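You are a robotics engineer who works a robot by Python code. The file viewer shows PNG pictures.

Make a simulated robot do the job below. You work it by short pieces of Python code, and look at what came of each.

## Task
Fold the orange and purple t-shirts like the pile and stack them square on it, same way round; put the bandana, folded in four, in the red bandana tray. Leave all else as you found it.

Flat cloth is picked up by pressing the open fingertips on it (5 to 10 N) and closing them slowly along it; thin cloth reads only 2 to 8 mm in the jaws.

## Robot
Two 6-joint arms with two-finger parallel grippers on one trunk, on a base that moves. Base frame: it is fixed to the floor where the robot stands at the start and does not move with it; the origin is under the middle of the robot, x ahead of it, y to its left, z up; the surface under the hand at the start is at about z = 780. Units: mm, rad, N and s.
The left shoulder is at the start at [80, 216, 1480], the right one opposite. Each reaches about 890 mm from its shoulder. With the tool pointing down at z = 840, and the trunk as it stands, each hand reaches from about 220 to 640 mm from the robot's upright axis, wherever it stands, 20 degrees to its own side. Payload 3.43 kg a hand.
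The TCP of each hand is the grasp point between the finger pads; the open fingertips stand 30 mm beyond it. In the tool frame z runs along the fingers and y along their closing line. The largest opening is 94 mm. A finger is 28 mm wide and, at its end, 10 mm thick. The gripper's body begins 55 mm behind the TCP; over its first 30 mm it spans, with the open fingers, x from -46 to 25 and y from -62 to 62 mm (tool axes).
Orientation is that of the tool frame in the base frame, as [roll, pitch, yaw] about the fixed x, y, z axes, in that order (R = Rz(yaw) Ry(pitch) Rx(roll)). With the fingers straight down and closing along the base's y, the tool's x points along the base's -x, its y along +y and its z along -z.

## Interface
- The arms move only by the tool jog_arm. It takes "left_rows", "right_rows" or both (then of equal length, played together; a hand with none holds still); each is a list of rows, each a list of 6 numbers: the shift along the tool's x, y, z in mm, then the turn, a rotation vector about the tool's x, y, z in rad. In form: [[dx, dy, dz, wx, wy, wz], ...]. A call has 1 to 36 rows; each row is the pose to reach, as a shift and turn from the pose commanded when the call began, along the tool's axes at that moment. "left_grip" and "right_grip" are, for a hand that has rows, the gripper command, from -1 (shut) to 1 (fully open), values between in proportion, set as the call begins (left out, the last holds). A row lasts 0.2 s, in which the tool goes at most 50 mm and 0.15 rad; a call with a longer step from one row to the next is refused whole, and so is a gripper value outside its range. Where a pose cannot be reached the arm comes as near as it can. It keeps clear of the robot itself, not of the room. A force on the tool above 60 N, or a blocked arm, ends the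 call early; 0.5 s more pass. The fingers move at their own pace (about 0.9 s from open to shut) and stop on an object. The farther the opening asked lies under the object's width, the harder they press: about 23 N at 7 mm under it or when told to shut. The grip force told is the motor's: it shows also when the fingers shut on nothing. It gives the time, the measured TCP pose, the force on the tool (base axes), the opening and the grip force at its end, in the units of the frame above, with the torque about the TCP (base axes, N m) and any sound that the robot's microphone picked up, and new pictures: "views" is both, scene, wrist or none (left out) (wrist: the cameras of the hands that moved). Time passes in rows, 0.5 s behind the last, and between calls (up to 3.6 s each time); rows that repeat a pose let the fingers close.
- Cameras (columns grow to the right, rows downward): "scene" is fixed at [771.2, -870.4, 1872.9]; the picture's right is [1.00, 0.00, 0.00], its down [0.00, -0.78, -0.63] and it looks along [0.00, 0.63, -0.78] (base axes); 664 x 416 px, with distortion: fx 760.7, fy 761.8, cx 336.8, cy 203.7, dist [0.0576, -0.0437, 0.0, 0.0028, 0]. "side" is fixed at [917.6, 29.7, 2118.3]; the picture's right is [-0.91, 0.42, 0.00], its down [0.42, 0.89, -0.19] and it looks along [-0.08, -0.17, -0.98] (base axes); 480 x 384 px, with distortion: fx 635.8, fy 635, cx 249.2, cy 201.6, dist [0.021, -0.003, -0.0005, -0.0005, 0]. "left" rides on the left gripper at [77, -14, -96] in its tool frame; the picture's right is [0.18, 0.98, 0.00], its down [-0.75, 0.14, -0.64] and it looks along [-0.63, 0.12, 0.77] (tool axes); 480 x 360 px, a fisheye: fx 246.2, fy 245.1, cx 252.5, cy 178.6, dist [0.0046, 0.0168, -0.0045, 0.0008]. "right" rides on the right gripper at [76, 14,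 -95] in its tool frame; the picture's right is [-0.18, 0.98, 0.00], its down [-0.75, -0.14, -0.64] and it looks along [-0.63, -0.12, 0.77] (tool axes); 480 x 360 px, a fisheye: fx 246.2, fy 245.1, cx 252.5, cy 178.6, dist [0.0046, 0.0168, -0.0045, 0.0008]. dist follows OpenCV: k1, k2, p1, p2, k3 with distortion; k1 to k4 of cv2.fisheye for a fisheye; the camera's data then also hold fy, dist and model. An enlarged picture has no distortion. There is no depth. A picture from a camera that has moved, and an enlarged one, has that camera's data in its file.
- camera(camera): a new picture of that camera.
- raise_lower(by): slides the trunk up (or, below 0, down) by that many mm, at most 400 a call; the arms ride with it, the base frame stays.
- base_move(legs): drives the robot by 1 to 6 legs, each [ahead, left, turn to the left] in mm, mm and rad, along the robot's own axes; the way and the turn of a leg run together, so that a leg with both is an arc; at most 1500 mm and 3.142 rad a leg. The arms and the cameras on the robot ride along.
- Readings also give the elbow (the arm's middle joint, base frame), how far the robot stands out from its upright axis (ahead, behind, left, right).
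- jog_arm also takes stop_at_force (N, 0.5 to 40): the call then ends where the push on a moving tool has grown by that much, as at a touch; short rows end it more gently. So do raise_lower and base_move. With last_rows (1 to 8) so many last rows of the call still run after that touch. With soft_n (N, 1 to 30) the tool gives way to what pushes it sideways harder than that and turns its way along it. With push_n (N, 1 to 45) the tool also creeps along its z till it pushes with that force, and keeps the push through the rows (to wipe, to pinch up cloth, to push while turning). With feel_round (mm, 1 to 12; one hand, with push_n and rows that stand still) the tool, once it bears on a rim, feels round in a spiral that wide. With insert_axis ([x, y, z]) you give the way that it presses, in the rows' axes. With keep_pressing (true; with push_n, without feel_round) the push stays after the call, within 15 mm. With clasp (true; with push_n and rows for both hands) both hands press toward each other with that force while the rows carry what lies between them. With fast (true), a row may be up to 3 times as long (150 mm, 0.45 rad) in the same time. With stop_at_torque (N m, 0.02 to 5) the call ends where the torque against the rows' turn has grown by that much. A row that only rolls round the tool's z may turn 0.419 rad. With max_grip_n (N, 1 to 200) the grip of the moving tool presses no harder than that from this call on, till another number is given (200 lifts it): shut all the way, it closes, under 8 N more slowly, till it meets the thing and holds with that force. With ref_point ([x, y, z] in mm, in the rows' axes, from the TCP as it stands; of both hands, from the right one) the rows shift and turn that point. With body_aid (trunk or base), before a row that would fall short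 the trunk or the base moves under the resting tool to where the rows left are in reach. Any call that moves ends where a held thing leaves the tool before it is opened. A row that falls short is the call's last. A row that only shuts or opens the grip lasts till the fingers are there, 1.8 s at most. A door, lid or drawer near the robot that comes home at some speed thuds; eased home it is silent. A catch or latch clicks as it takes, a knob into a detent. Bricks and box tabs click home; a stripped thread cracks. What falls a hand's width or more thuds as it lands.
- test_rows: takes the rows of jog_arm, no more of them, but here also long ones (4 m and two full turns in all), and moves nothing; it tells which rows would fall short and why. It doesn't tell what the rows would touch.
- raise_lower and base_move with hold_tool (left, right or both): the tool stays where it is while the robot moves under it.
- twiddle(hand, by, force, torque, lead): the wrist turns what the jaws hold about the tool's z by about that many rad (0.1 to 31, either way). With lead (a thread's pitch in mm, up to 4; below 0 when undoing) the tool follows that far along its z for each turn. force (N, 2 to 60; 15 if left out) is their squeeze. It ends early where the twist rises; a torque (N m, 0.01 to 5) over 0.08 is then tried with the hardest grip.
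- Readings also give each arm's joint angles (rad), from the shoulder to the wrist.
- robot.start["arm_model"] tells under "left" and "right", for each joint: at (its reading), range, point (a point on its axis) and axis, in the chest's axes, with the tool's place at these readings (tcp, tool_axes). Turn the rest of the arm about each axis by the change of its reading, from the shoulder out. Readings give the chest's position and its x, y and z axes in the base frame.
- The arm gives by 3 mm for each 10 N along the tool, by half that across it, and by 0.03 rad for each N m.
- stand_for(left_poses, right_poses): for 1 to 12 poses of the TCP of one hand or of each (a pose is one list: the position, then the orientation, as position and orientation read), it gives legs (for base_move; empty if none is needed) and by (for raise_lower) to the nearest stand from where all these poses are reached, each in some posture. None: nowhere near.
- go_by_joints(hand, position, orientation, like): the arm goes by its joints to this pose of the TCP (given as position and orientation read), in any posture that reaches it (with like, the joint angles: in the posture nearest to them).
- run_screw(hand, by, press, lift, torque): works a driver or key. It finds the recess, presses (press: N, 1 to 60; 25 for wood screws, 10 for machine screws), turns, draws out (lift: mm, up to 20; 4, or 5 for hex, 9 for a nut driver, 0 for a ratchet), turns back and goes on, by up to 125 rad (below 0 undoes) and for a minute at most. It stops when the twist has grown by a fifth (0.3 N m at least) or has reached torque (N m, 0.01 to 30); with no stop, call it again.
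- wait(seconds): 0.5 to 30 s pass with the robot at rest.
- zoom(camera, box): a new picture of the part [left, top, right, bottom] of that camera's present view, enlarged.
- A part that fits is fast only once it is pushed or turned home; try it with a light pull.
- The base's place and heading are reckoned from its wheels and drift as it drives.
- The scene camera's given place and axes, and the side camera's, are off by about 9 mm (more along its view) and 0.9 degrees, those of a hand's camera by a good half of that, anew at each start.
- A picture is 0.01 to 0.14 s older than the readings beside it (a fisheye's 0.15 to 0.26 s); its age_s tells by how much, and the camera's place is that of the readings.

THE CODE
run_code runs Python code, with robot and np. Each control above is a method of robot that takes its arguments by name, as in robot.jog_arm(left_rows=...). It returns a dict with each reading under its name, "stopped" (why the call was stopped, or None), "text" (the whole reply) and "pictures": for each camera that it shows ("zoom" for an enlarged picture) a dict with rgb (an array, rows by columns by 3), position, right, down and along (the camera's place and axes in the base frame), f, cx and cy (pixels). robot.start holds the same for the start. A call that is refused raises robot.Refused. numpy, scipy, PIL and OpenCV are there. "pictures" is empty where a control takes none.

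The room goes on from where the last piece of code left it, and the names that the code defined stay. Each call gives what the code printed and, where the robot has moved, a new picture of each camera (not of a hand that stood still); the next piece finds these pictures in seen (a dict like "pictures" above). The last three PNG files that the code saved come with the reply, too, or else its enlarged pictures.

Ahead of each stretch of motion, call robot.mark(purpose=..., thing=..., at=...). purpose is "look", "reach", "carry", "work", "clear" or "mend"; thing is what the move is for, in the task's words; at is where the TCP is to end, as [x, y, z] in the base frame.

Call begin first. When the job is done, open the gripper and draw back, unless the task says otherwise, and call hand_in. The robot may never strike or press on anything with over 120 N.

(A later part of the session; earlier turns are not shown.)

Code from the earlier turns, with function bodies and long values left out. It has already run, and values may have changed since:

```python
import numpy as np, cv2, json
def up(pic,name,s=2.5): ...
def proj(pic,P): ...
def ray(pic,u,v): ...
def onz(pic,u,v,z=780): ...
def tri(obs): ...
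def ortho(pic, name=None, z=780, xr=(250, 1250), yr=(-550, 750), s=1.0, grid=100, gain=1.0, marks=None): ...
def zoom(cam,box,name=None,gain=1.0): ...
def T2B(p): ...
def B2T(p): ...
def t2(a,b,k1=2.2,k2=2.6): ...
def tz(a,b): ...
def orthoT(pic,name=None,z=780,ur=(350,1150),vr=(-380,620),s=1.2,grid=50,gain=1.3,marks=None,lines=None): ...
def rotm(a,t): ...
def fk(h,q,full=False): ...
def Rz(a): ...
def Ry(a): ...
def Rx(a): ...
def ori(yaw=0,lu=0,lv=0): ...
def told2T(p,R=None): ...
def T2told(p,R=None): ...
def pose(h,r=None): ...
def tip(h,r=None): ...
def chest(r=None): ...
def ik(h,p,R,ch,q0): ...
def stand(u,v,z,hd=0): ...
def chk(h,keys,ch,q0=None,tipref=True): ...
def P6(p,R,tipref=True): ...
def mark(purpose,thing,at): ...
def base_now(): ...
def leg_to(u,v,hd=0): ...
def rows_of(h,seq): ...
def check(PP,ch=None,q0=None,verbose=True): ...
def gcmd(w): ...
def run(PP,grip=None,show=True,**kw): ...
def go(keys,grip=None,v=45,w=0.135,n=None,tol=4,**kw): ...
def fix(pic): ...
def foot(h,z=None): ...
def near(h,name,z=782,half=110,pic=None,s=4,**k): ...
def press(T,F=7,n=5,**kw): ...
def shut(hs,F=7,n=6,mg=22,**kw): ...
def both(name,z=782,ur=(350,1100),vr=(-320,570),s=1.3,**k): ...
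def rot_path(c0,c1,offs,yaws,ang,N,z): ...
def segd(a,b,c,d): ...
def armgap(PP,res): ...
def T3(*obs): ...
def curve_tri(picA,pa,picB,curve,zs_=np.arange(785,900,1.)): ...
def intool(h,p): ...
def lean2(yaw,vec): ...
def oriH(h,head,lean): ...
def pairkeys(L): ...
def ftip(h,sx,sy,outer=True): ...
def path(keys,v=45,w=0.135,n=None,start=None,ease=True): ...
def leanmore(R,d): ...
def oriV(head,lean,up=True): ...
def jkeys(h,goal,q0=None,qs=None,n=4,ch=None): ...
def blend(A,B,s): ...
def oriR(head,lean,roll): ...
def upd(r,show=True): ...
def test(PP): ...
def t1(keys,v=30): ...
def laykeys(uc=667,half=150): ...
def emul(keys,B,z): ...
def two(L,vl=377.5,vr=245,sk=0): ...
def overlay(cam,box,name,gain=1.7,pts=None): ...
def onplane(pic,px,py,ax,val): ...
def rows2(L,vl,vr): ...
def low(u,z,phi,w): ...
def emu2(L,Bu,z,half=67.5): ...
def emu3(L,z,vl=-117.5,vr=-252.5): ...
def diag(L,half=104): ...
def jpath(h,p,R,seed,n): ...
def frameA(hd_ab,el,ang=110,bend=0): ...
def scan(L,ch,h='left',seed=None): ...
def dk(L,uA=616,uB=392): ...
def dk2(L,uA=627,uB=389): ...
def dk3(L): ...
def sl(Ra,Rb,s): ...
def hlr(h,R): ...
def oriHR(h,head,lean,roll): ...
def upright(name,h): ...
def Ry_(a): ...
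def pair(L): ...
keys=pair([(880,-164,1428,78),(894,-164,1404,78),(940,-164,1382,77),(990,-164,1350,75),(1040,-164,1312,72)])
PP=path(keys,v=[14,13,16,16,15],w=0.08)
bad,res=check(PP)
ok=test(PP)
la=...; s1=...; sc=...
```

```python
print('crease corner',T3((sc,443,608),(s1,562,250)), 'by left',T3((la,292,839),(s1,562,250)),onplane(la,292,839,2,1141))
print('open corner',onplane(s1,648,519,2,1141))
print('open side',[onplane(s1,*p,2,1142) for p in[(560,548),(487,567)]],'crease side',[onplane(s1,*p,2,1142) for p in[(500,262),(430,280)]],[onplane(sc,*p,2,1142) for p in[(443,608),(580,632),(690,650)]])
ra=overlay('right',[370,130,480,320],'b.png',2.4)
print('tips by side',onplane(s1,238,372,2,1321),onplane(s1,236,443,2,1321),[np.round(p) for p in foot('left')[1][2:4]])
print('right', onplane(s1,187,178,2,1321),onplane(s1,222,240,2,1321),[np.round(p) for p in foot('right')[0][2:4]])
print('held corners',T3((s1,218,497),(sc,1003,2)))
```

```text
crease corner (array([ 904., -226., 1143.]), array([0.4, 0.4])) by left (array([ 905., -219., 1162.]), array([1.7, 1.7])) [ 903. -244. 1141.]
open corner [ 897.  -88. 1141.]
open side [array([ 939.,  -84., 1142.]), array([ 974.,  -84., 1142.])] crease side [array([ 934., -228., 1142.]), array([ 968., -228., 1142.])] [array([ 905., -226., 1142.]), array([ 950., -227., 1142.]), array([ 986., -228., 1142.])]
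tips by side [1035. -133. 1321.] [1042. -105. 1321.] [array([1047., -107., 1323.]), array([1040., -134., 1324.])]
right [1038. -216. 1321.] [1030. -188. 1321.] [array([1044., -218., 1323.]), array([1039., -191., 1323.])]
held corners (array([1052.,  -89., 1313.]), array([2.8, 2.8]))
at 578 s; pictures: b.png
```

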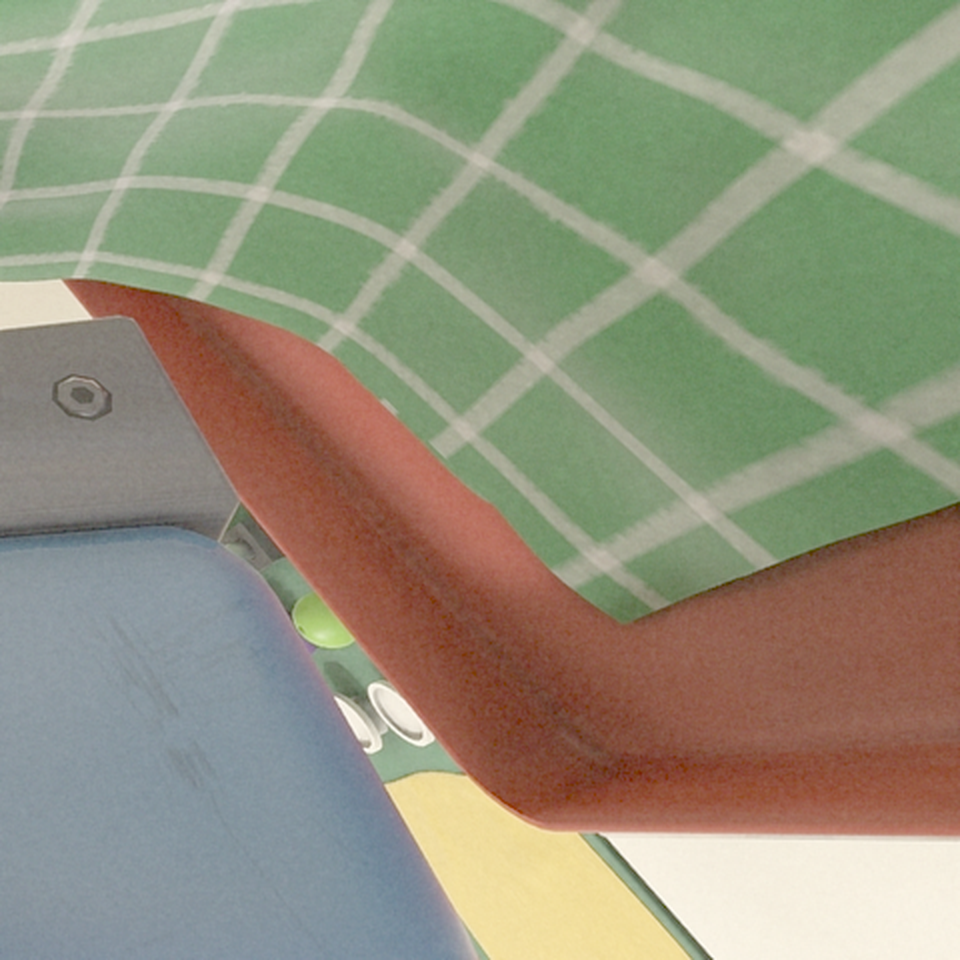

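```python
mark('work','bandana',(1046,-120,1266))
keys=pair([(1045,-163,1292,69),(1046,-163,1266,64)])
PP=path(keys,v=9,w=0.05)
bad,res=check(PP); ok=test(PP)
if ok and bad<3:
    r=run(PP)
    s1=overlay('side',[40,0,270,225],'c.png',1.8)
    sc=overlay('scene',[340,100,600,340],'b.png',1.8)
    la=overlay('left',[0,20,300,300],'a.png',2.4)
```

```text
left rows 6 max err 0.0 at 0 elbow zmin 1333 qmin [-0.19  0.99  0.63  0.13 -0.59 -1.67] qmax [-0.18  1.07  0.84  0.15 -0.58 -1.66]
right rows 6 max err 0.0 at 0 elbow zmin 1328 qmin [-0.19  0.98  0.68  0.03 -0.6  -1.57] qmax [-0.19  1.05  0.88  0.06 -0.59 -1.57]
min wrist dist 190, tcp dist 99
TEST: every row is in reach
NOTE ["left joints allow a turn about the tool's z of: [1.222, -4.538]", "right joints allow a turn about the tool's z of: [4.538, -1.396]", 'stops so far: 1']
t=579.9 stop=None
 left tip [1046.2 -119.7 1266.4] z-axis [ 0.87 -0.24 -0.43] y-axis [ 0.43 -0.05  0.9 ] F [ 1.3 -2.9  2.4] w 2.2 gf 23.3
 right tip [1046.1 -205.4 1266. ] z-axis [ 0.88  0.2  -0.43] y-axis [-0.43 -0.04 -0.9 ] F [0.3 1.2 2.8] w 2.2 gf 22.5
at 580 s; pictures: scene, right, left, side, c.png, b.png, a.png
```

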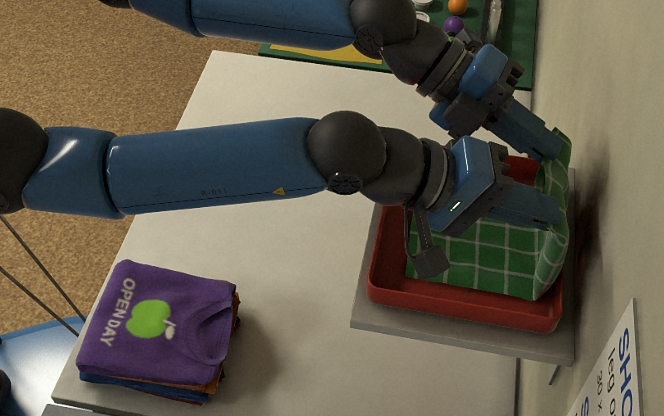

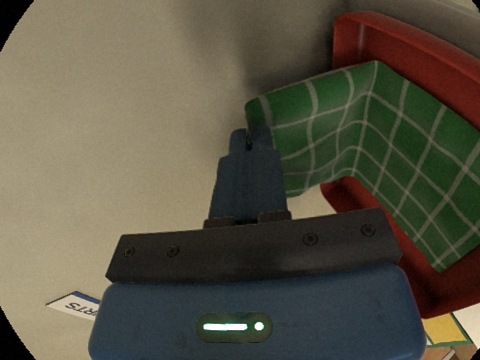

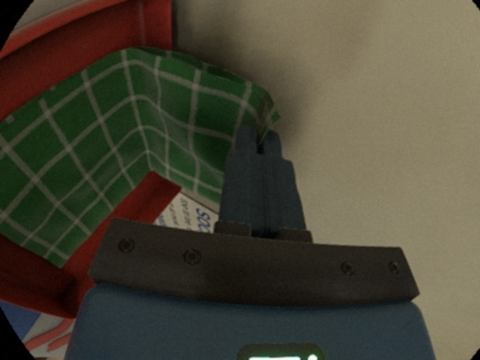

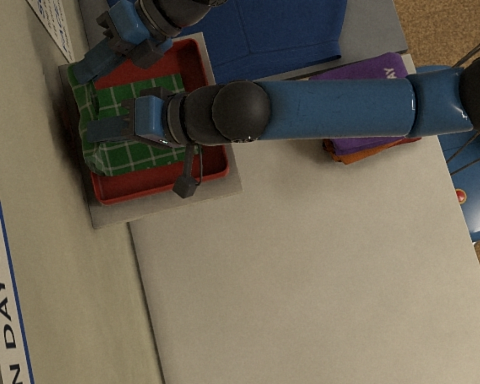

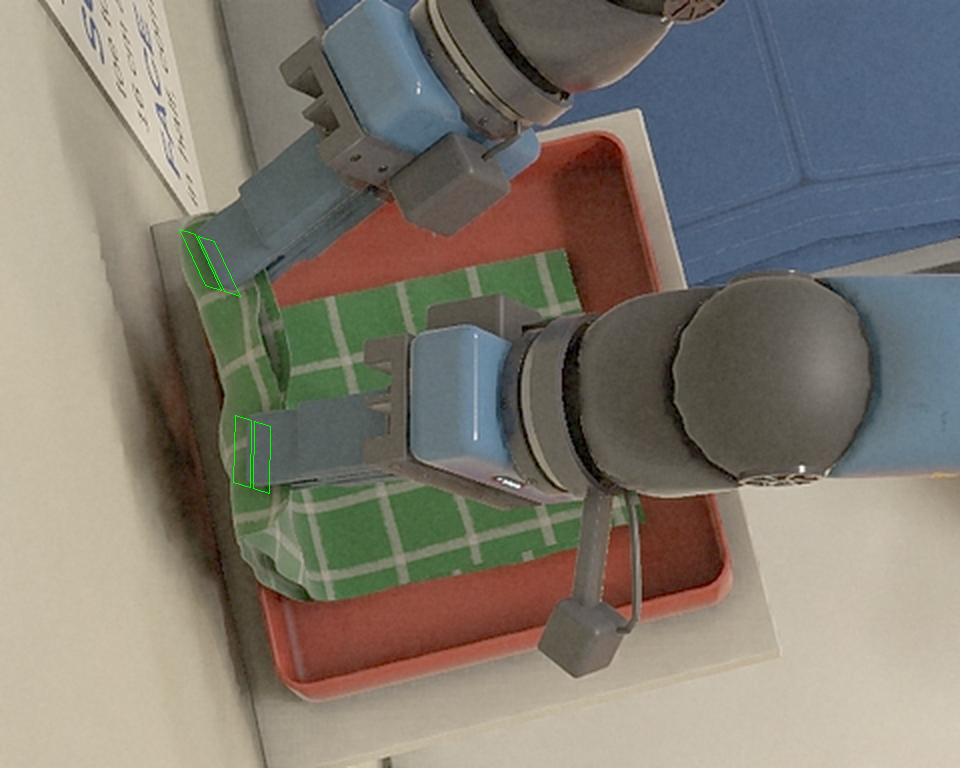

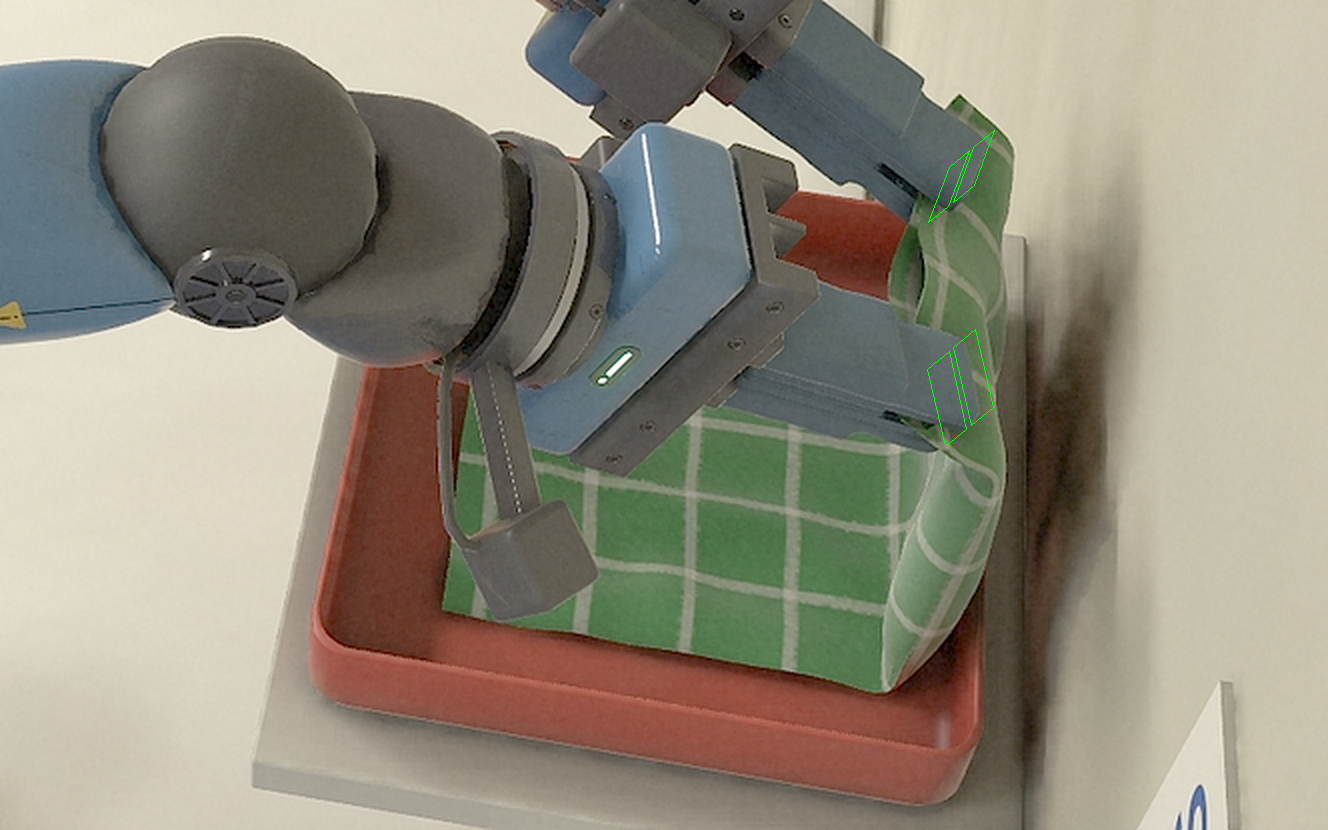

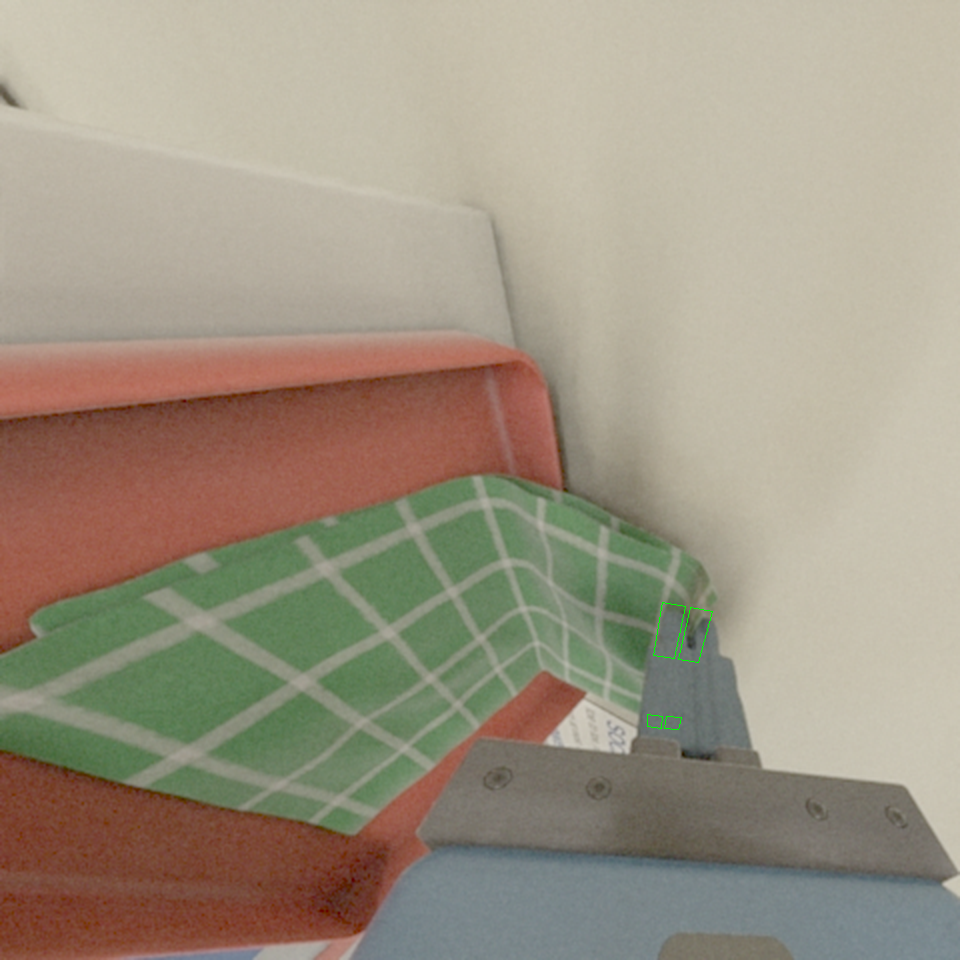

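```python
mark('work','bandana',(924,-119,1157))
keys=pair([(1008,-163,1248,55,0.2),(968,-162.5,1218,46,0.5),(939,-162.5,1184,38,0.8),(924.5,-162.5,1157,33,1)])
PP=path(keys,v=[14,14,12,9],w=0.06)
bad,res=check(PP); ok=test(PP)
if ok and bad<3:
    r=run(PP)
    s1=overlay('side',[40,0,270,225],'c.png',1.8)
    sc=overlay('scene',[340,130,600,340],'b.png',1.8)
    la=overlay('left',[130,20,370,240],'a.png',2.4)
```

```text
left rows 14 max err 0.0 at 3 elbow zmin 1293 qmin [-0.2   0.86  0.7   0.11 -1.26 -1.64] qmax [-0.18  1.05  1.03  0.14 -0.66 -1.48]
right rows 14 max err 0.0 at 3 elbow zmin 1293 qmin [-0.2   0.86  0.73  0.06 -1.27 -1.57] qmax [-0.19  1.03  1.05  0.11 -0.67 -1.48]
min wrist dist 191, tcp dist 99
TEST: every row is in reach
NOTE ["left joints allow a turn about the tool's z of: [1.396, -4.363]", "right joints allow a turn about the tool's z of: [4.363, -1.396]", 'stops so far: 1']
t=583.2 stop=None
 left tip [ 925.1 -120.1 1157.3] z-axis [ 0.54 -0.24 -0.81] y-axis [ 0.83 -0.03  0.56] F [ 2.1 -1.4  3.7] w 2.2 gf 22.6
 right tip [ 924.1 -205.5 1157.6] z-axis [ 0.53  0.21 -0.82] y-axis [-0.84 -0.04 -0.55] F [1.3 0.7 2. ] w 2.2 gf 22.6
at 583 s; pictures: scene, right, left, side, c.png, b.png, a.png
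```

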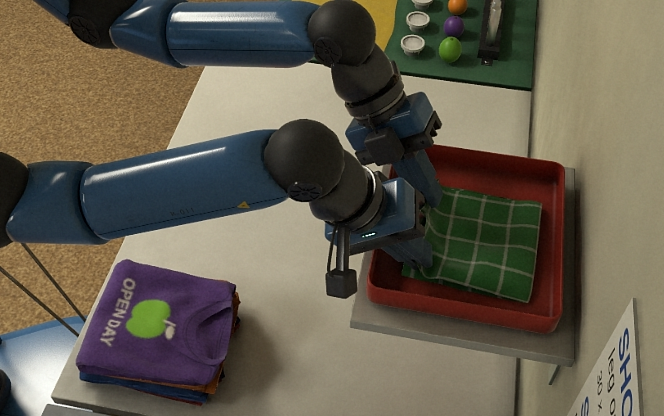

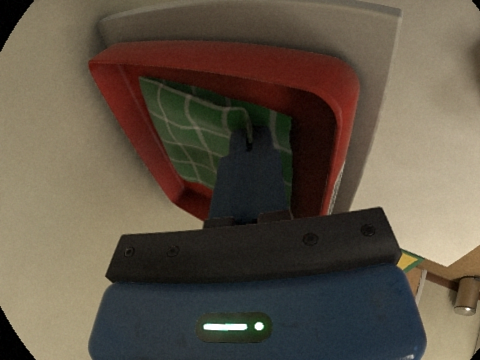

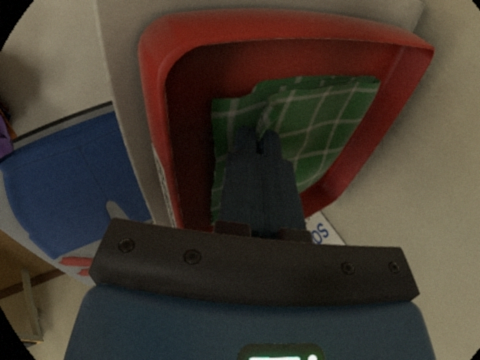

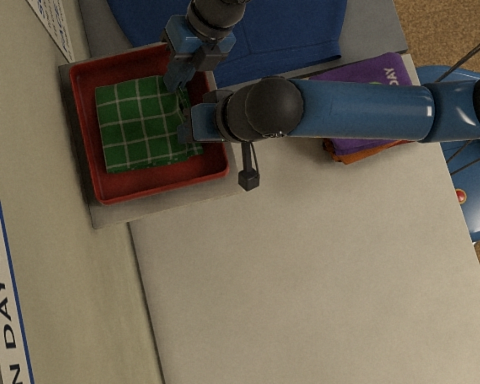

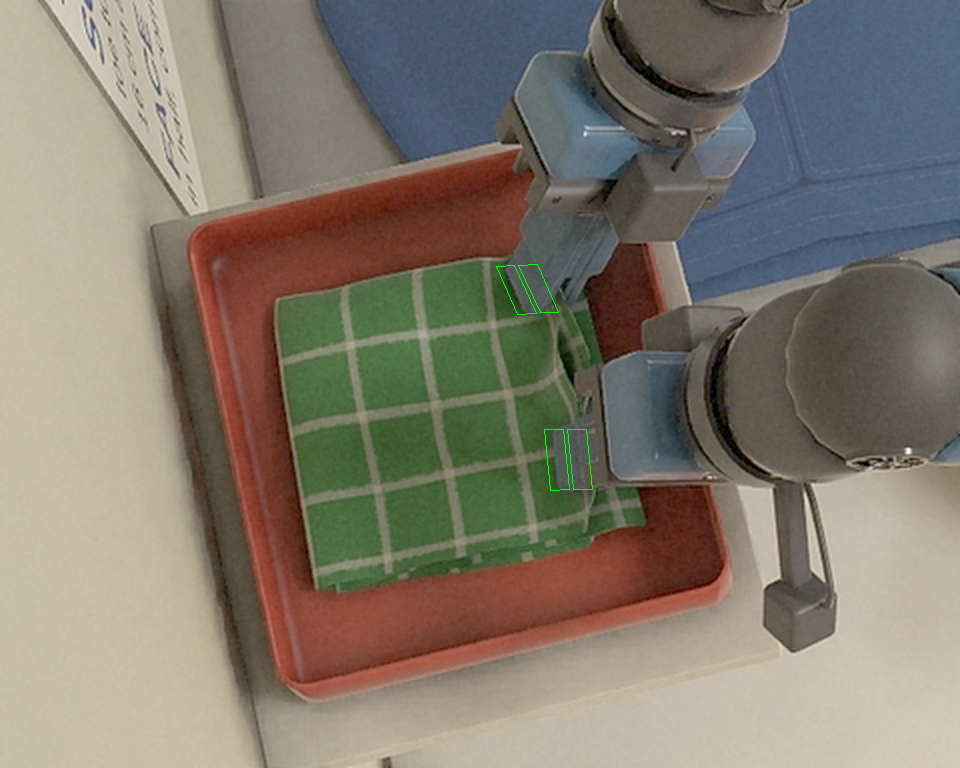

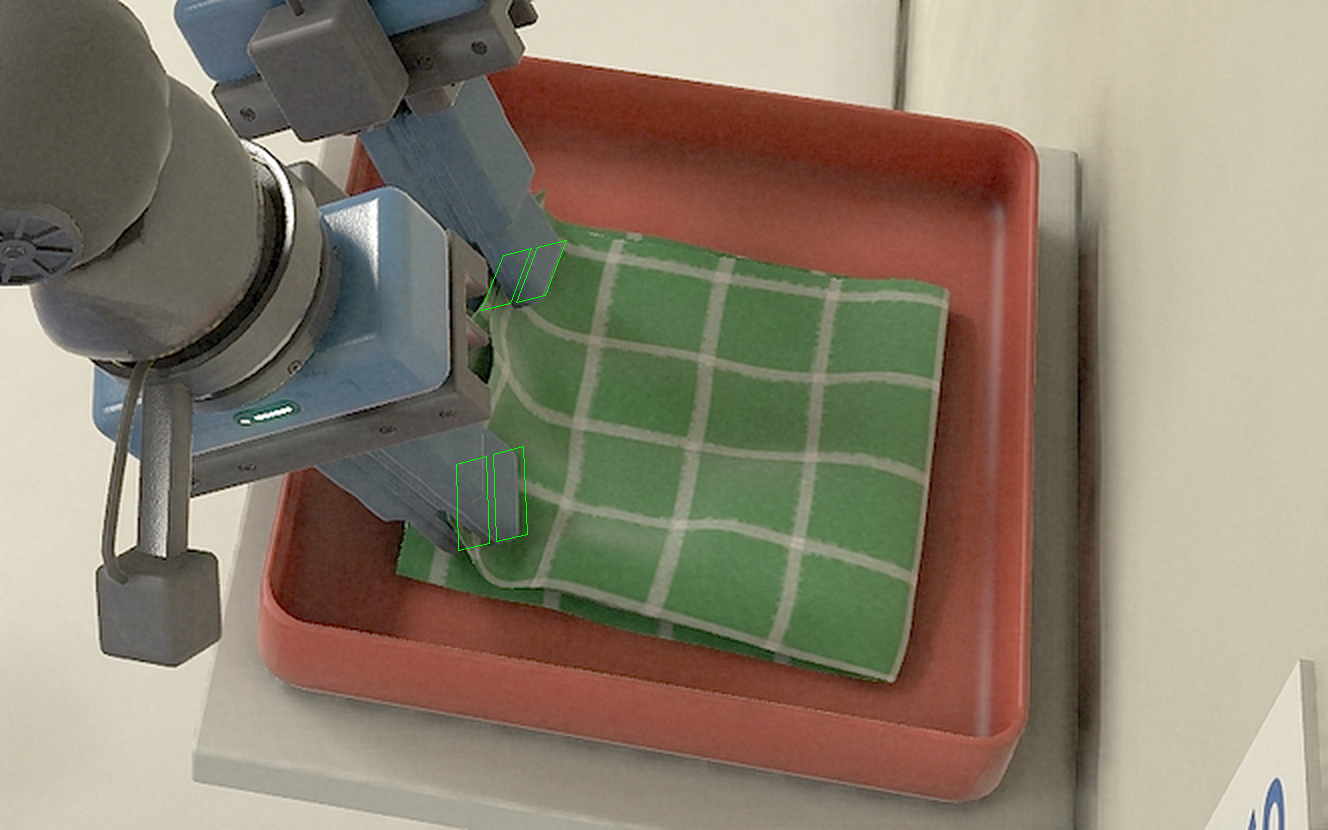

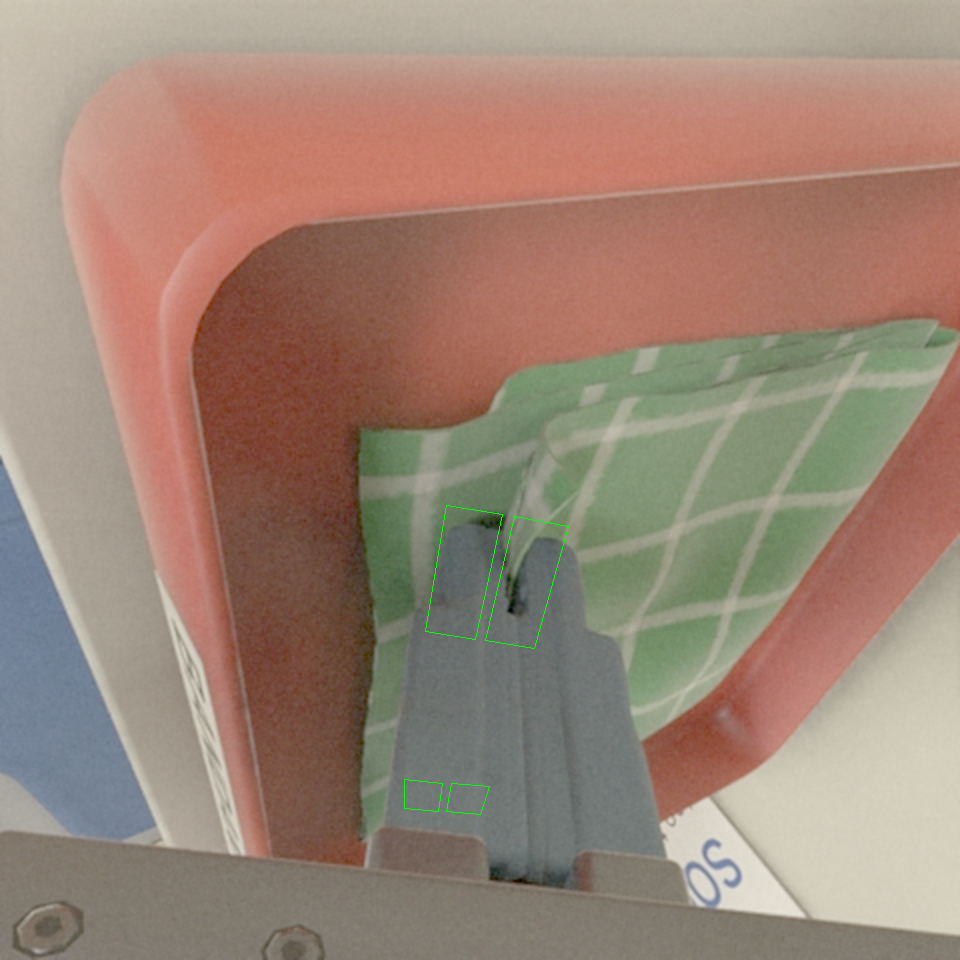

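```python
mark('clear','bandana',(835,-119,1275))
keys=pair([(916,-162.5,1164,31,1),(900,-162.5,1189,31,1),(872,-162.5,1232,34,1),(835,-162.5,1275,40,1)])
PP=path(keys,v=[5,11,20,26],w=0.06)
PP={h:[pose(h)]*4+PP[h] for h in PP}
bad,res=check(PP); ok=test(PP)
if ok and bad<3:
    r=run(PP,grip={'left':16,'right':16},max_grip_n=200)
    s1=zoom('side',[50,15,250,215],'c.png',1.8)
    sc=zoom('scene',[350,130,590,340],'b.png',1.8)
    la=overlay('left',[200,60,400,260],'a.png',2.4)
```

```text
left rows 15 max err 0.0 at 14 elbow zmin 1245 qmin [-0.24  0.69  1.    0.08 -1.65 -1.48] qmax [-0.2   0.87  1.69  0.14 -1.25 -1.41]
right rows 15 max err 0.0 at 0 elbow zmin 1245 qmin [-0.24  0.69  1.    0.06 -1.66 -1.48] qmax [-0.19  0.87  1.69  0.11 -1.27 -1.43]
min wrist dist 191, tcp dist 99
TEST: every row is in reach
NOTE ["left joints allow a turn about the tool's z of: [1.571, -4.363]", "right joints allow a turn about the tool's z of: [4.363, -1.571]", 'stops so far: 1']
t=587.1 stop=None
 left tip [ 834.4 -120.2 1275.1] z-axis [ 0.62 -0.23 -0.75] y-axis [ 0.77 -0.03  0.64] F [ 3.4 -2.1  1.9] w 16.2 gf 0.0
 right tip [ 834.1 -205.  1274.9] z-axis [ 0.63  0.21 -0.75] y-axis [-0.76 -0.04 -0.65] F [1.2 0.1 2.9] w 16.2 gf 0.1
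at 587 s; pictures: scene, right, left, side, c.png, b.png, a.png
```

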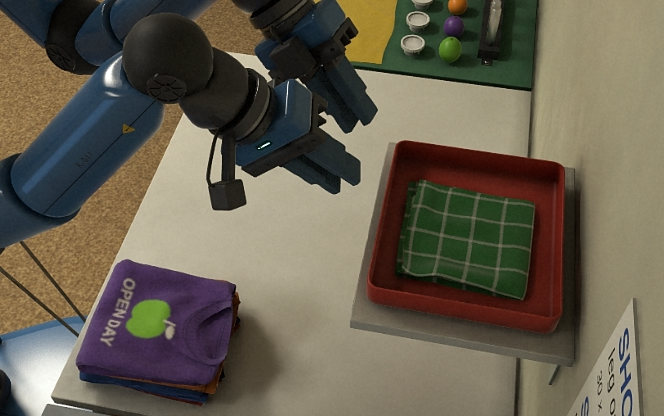

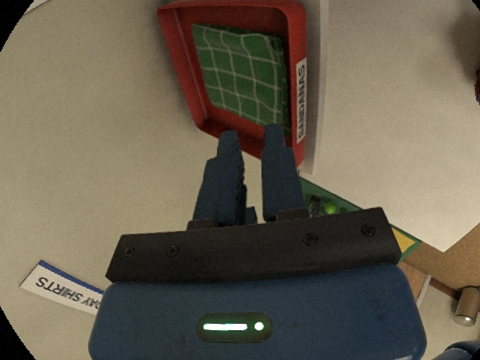

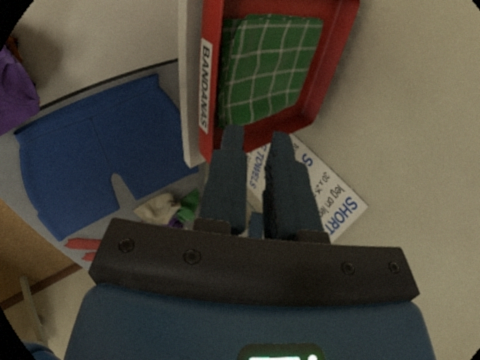

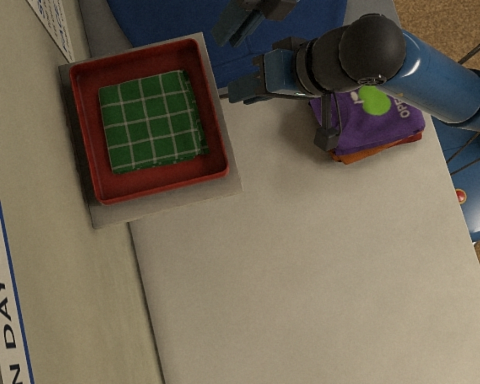

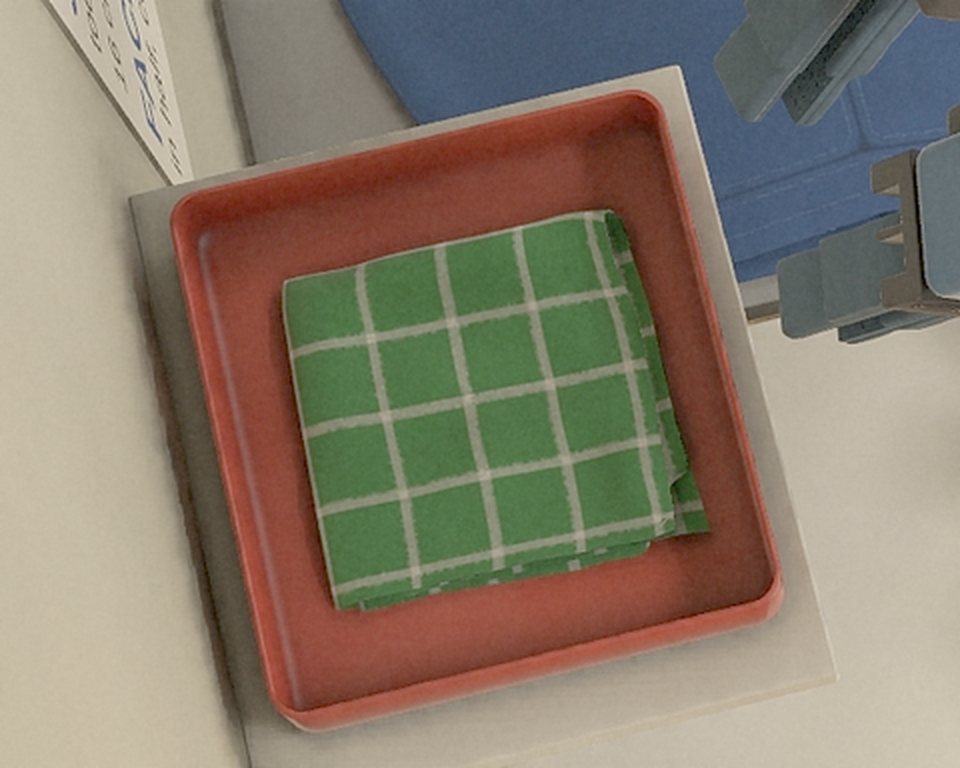

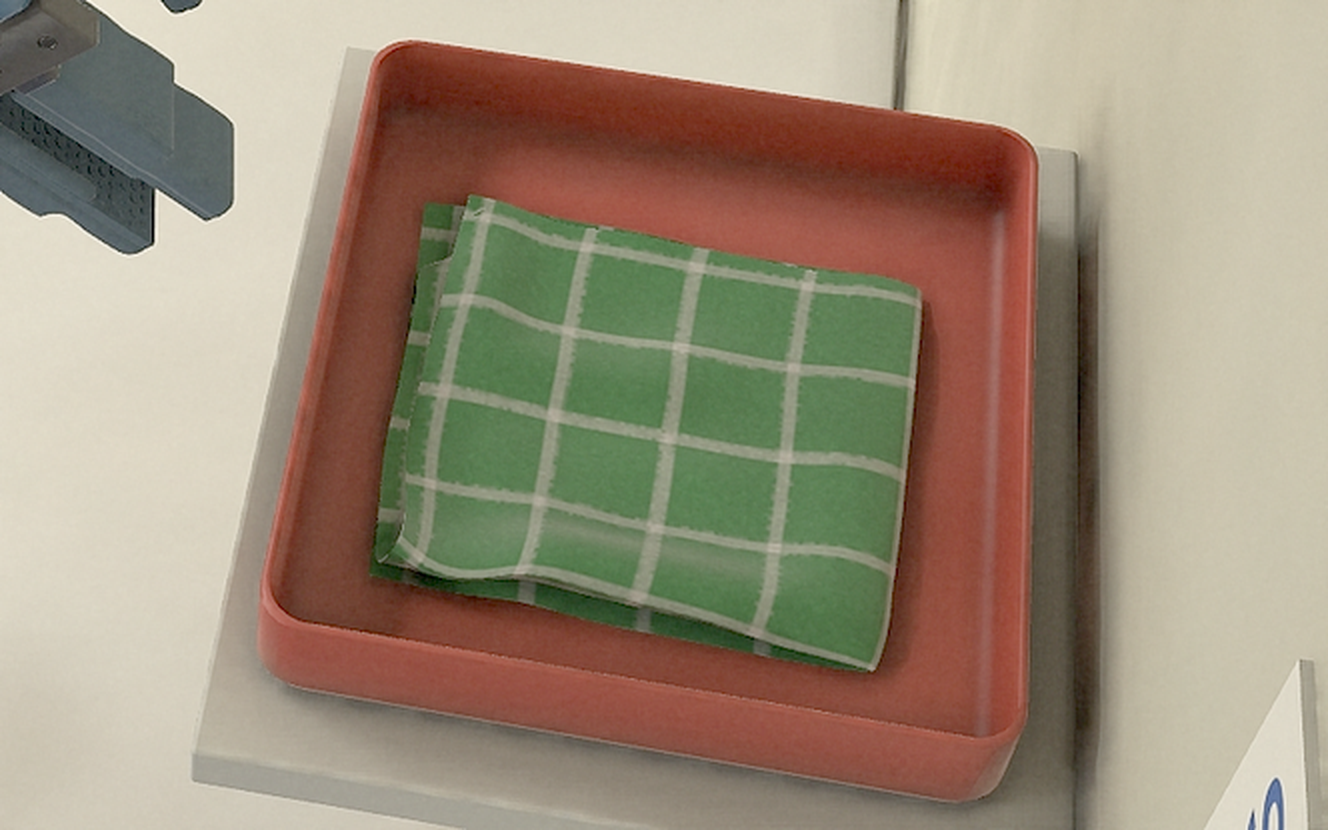

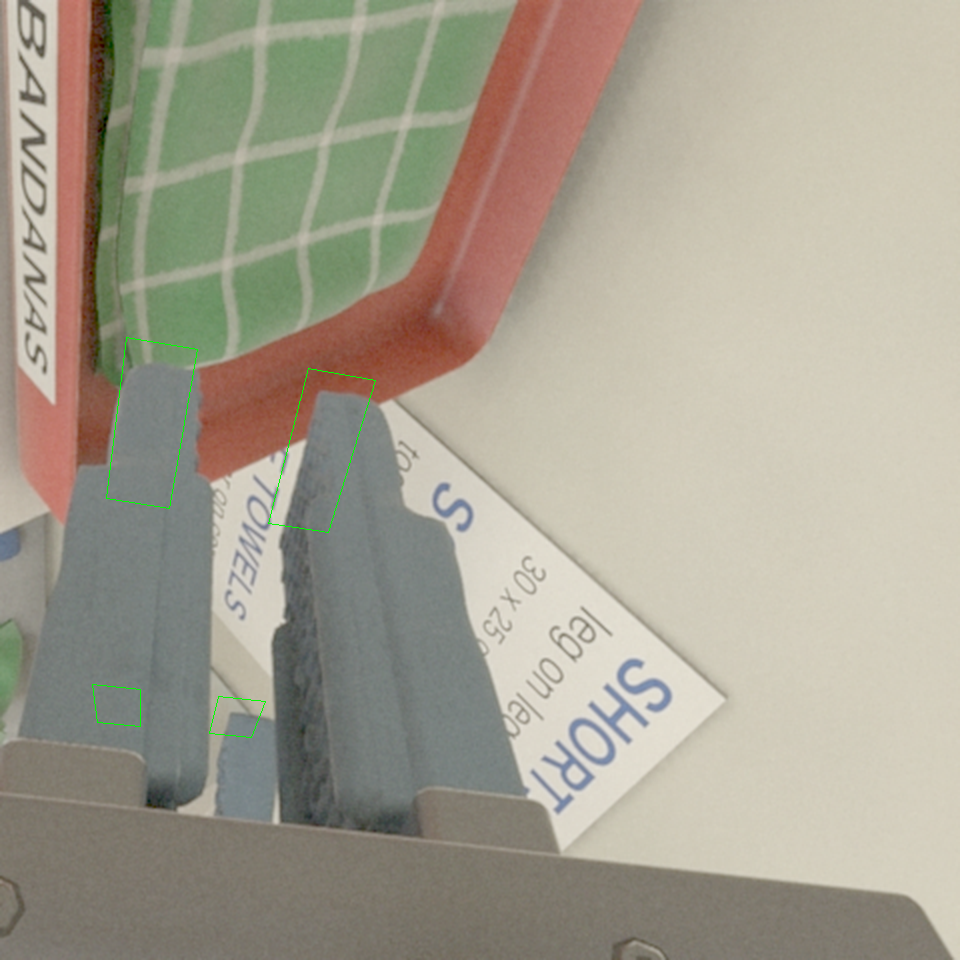

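```python
s2=zoom('side',[150,115,230,179],'c.png',2.0)
r2=fix(zoom('right',[185,10,310,150],'b.png',2.6))
l2=fix(zoom('left',[205,0,335,130],'a.png',2.6))
for n,p in dict(top_open=(673,533),second_open=(708,532),bottom_open=(648,549),top_crease=(610,211),third_crease=(628,245),far_open=(338,608),far_crease=(285,282)).items(): print(n,onplane(s1,*p,2,1146))
```

```text
top_open [ 903.  -85. 1146.]
second_open [ 889.  -82. 1146.]
bottom_open [ 915.  -81. 1146.]
top_crease [ 895. -228. 1146.]
third_crease [ 891. -212. 1146.]
far_open [1044.  -89. 1146.]
far_crease [1035. -233. 1146.]
at 587 s; pictures: c.png, b.png, a.png
```

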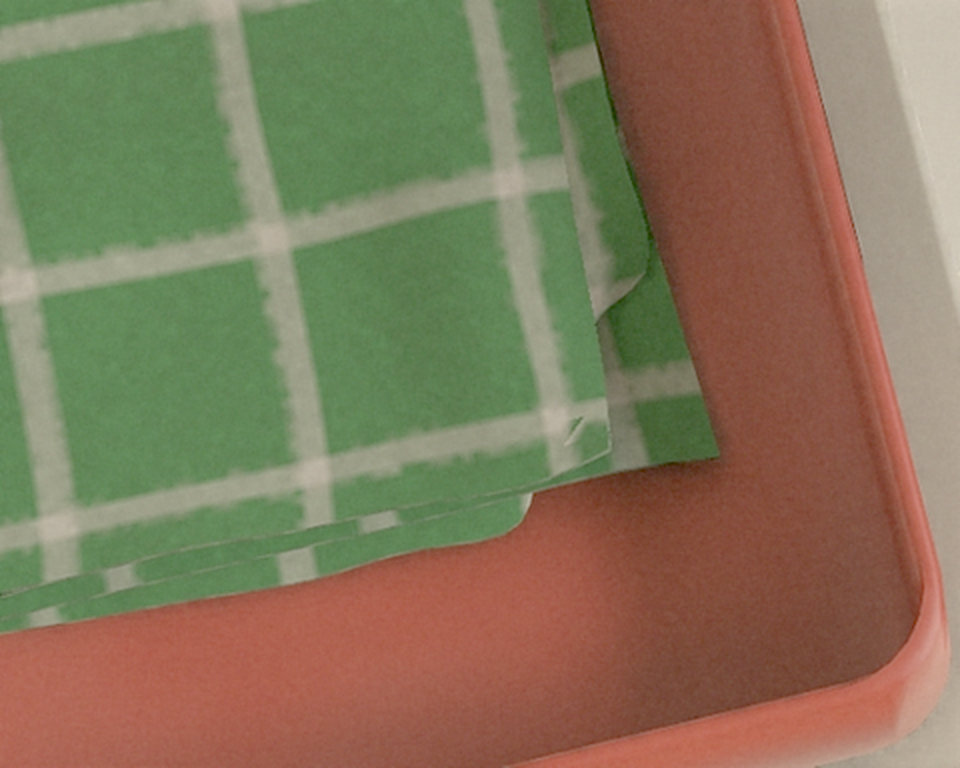

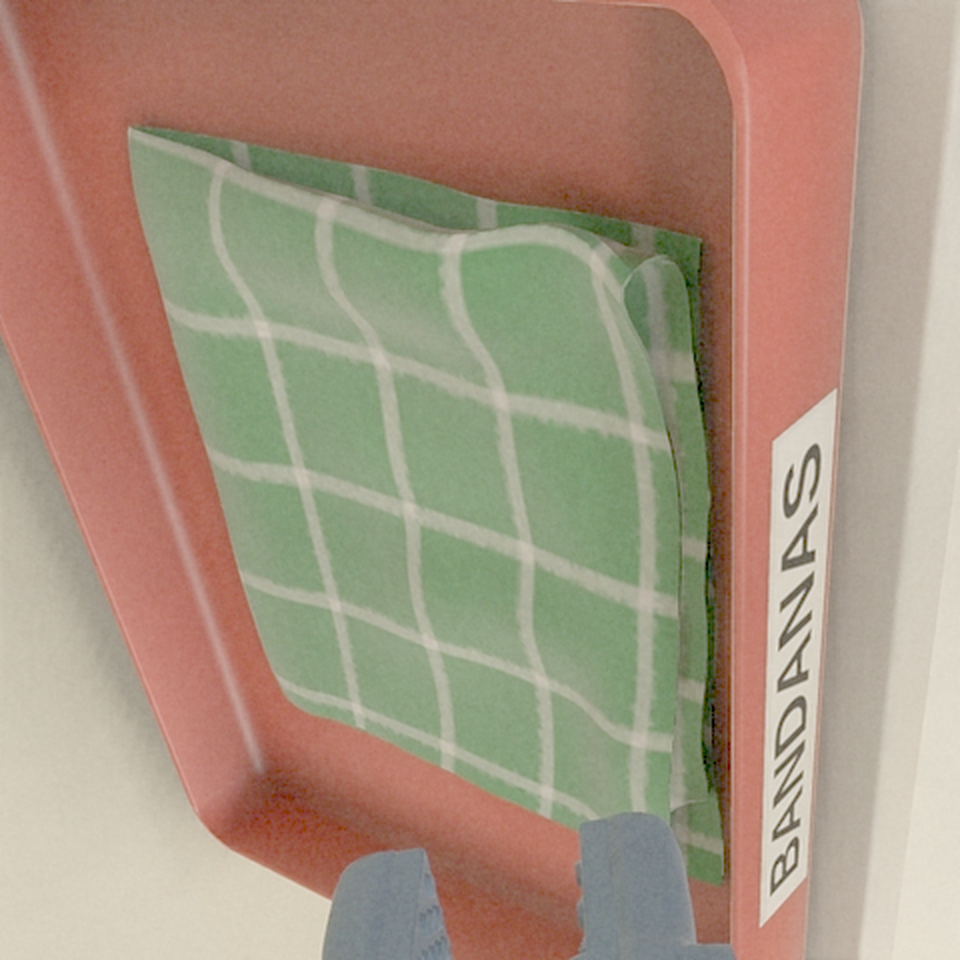

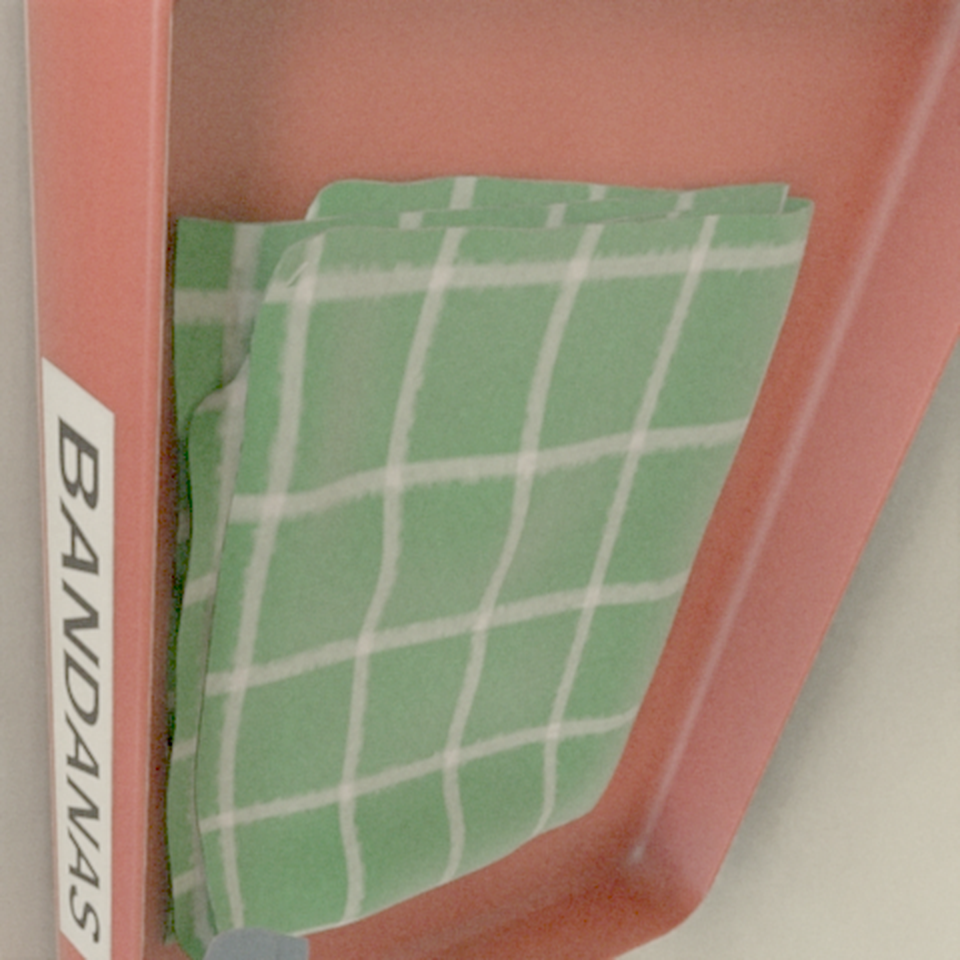

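```python
mark('clear','bandana',(660,-70,1290))
keys={'left':[((660,-70,1290),oriH('left',-10,55))],'right':[((660,-255,1290),oriH('right',10,55))]}
PP=path(keys,v=30,w=0.08)
bad,res=check(PP); ok=test(PP)
if ok and bad<3:
    r=run(PP,grip={'left':94,'right':94})
    zoom('scene',[40,220,290,416],'a.png',1.6)
    zoom('scene',[0,0,664,416],'b.png',1.4)
    zoom('side',[0,0,480,384],'c.png',1.5)
```

```text
left rows 8 max err 0.0 at 2 elbow zmin 1155 qmin [-0.33  0.23  1.76 -0.12 -1.74 -1.5 ] qmax [-0.25  0.66  2.46  0.06 -1.68 -1.42]
right rows 8 max err 0.0 at 2 elbow zmin 1155 qmin [-0.31  0.22  1.77 -0.11 -1.75 -1.51] qmax [-0.24  0.65  2.47  0.04 -1.68 -1.43]
min wrist dist 193, tcp dist 106
TEST: every row is in reach
NOTE ["left joints allow a turn about the tool's z of: [1.396, -4.363]", "right joints allow a turn about the tool's z of: [4.538, -1.396]", 'stops so far: 1']
t=589.2 stop=None
 left tip [ 659.6  -70.1 1289.3] z-axis [ 0.81 -0.14 -0.57] y-axis [ 0.56 -0.1   0.82] F [ 1.2 -1.8  0.8] w 94.0 gf 0.0
 right tip [ 659.8 -255.5 1290.3] z-axis [ 0.81  0.14 -0.57] y-axis [-0.56 -0.1  -0.82] F [0.5 1.8 1.5] w 94.0 gf 0.0
at 589 s; pictures: scene, right, left, side, a.png, b.png, c.png
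```

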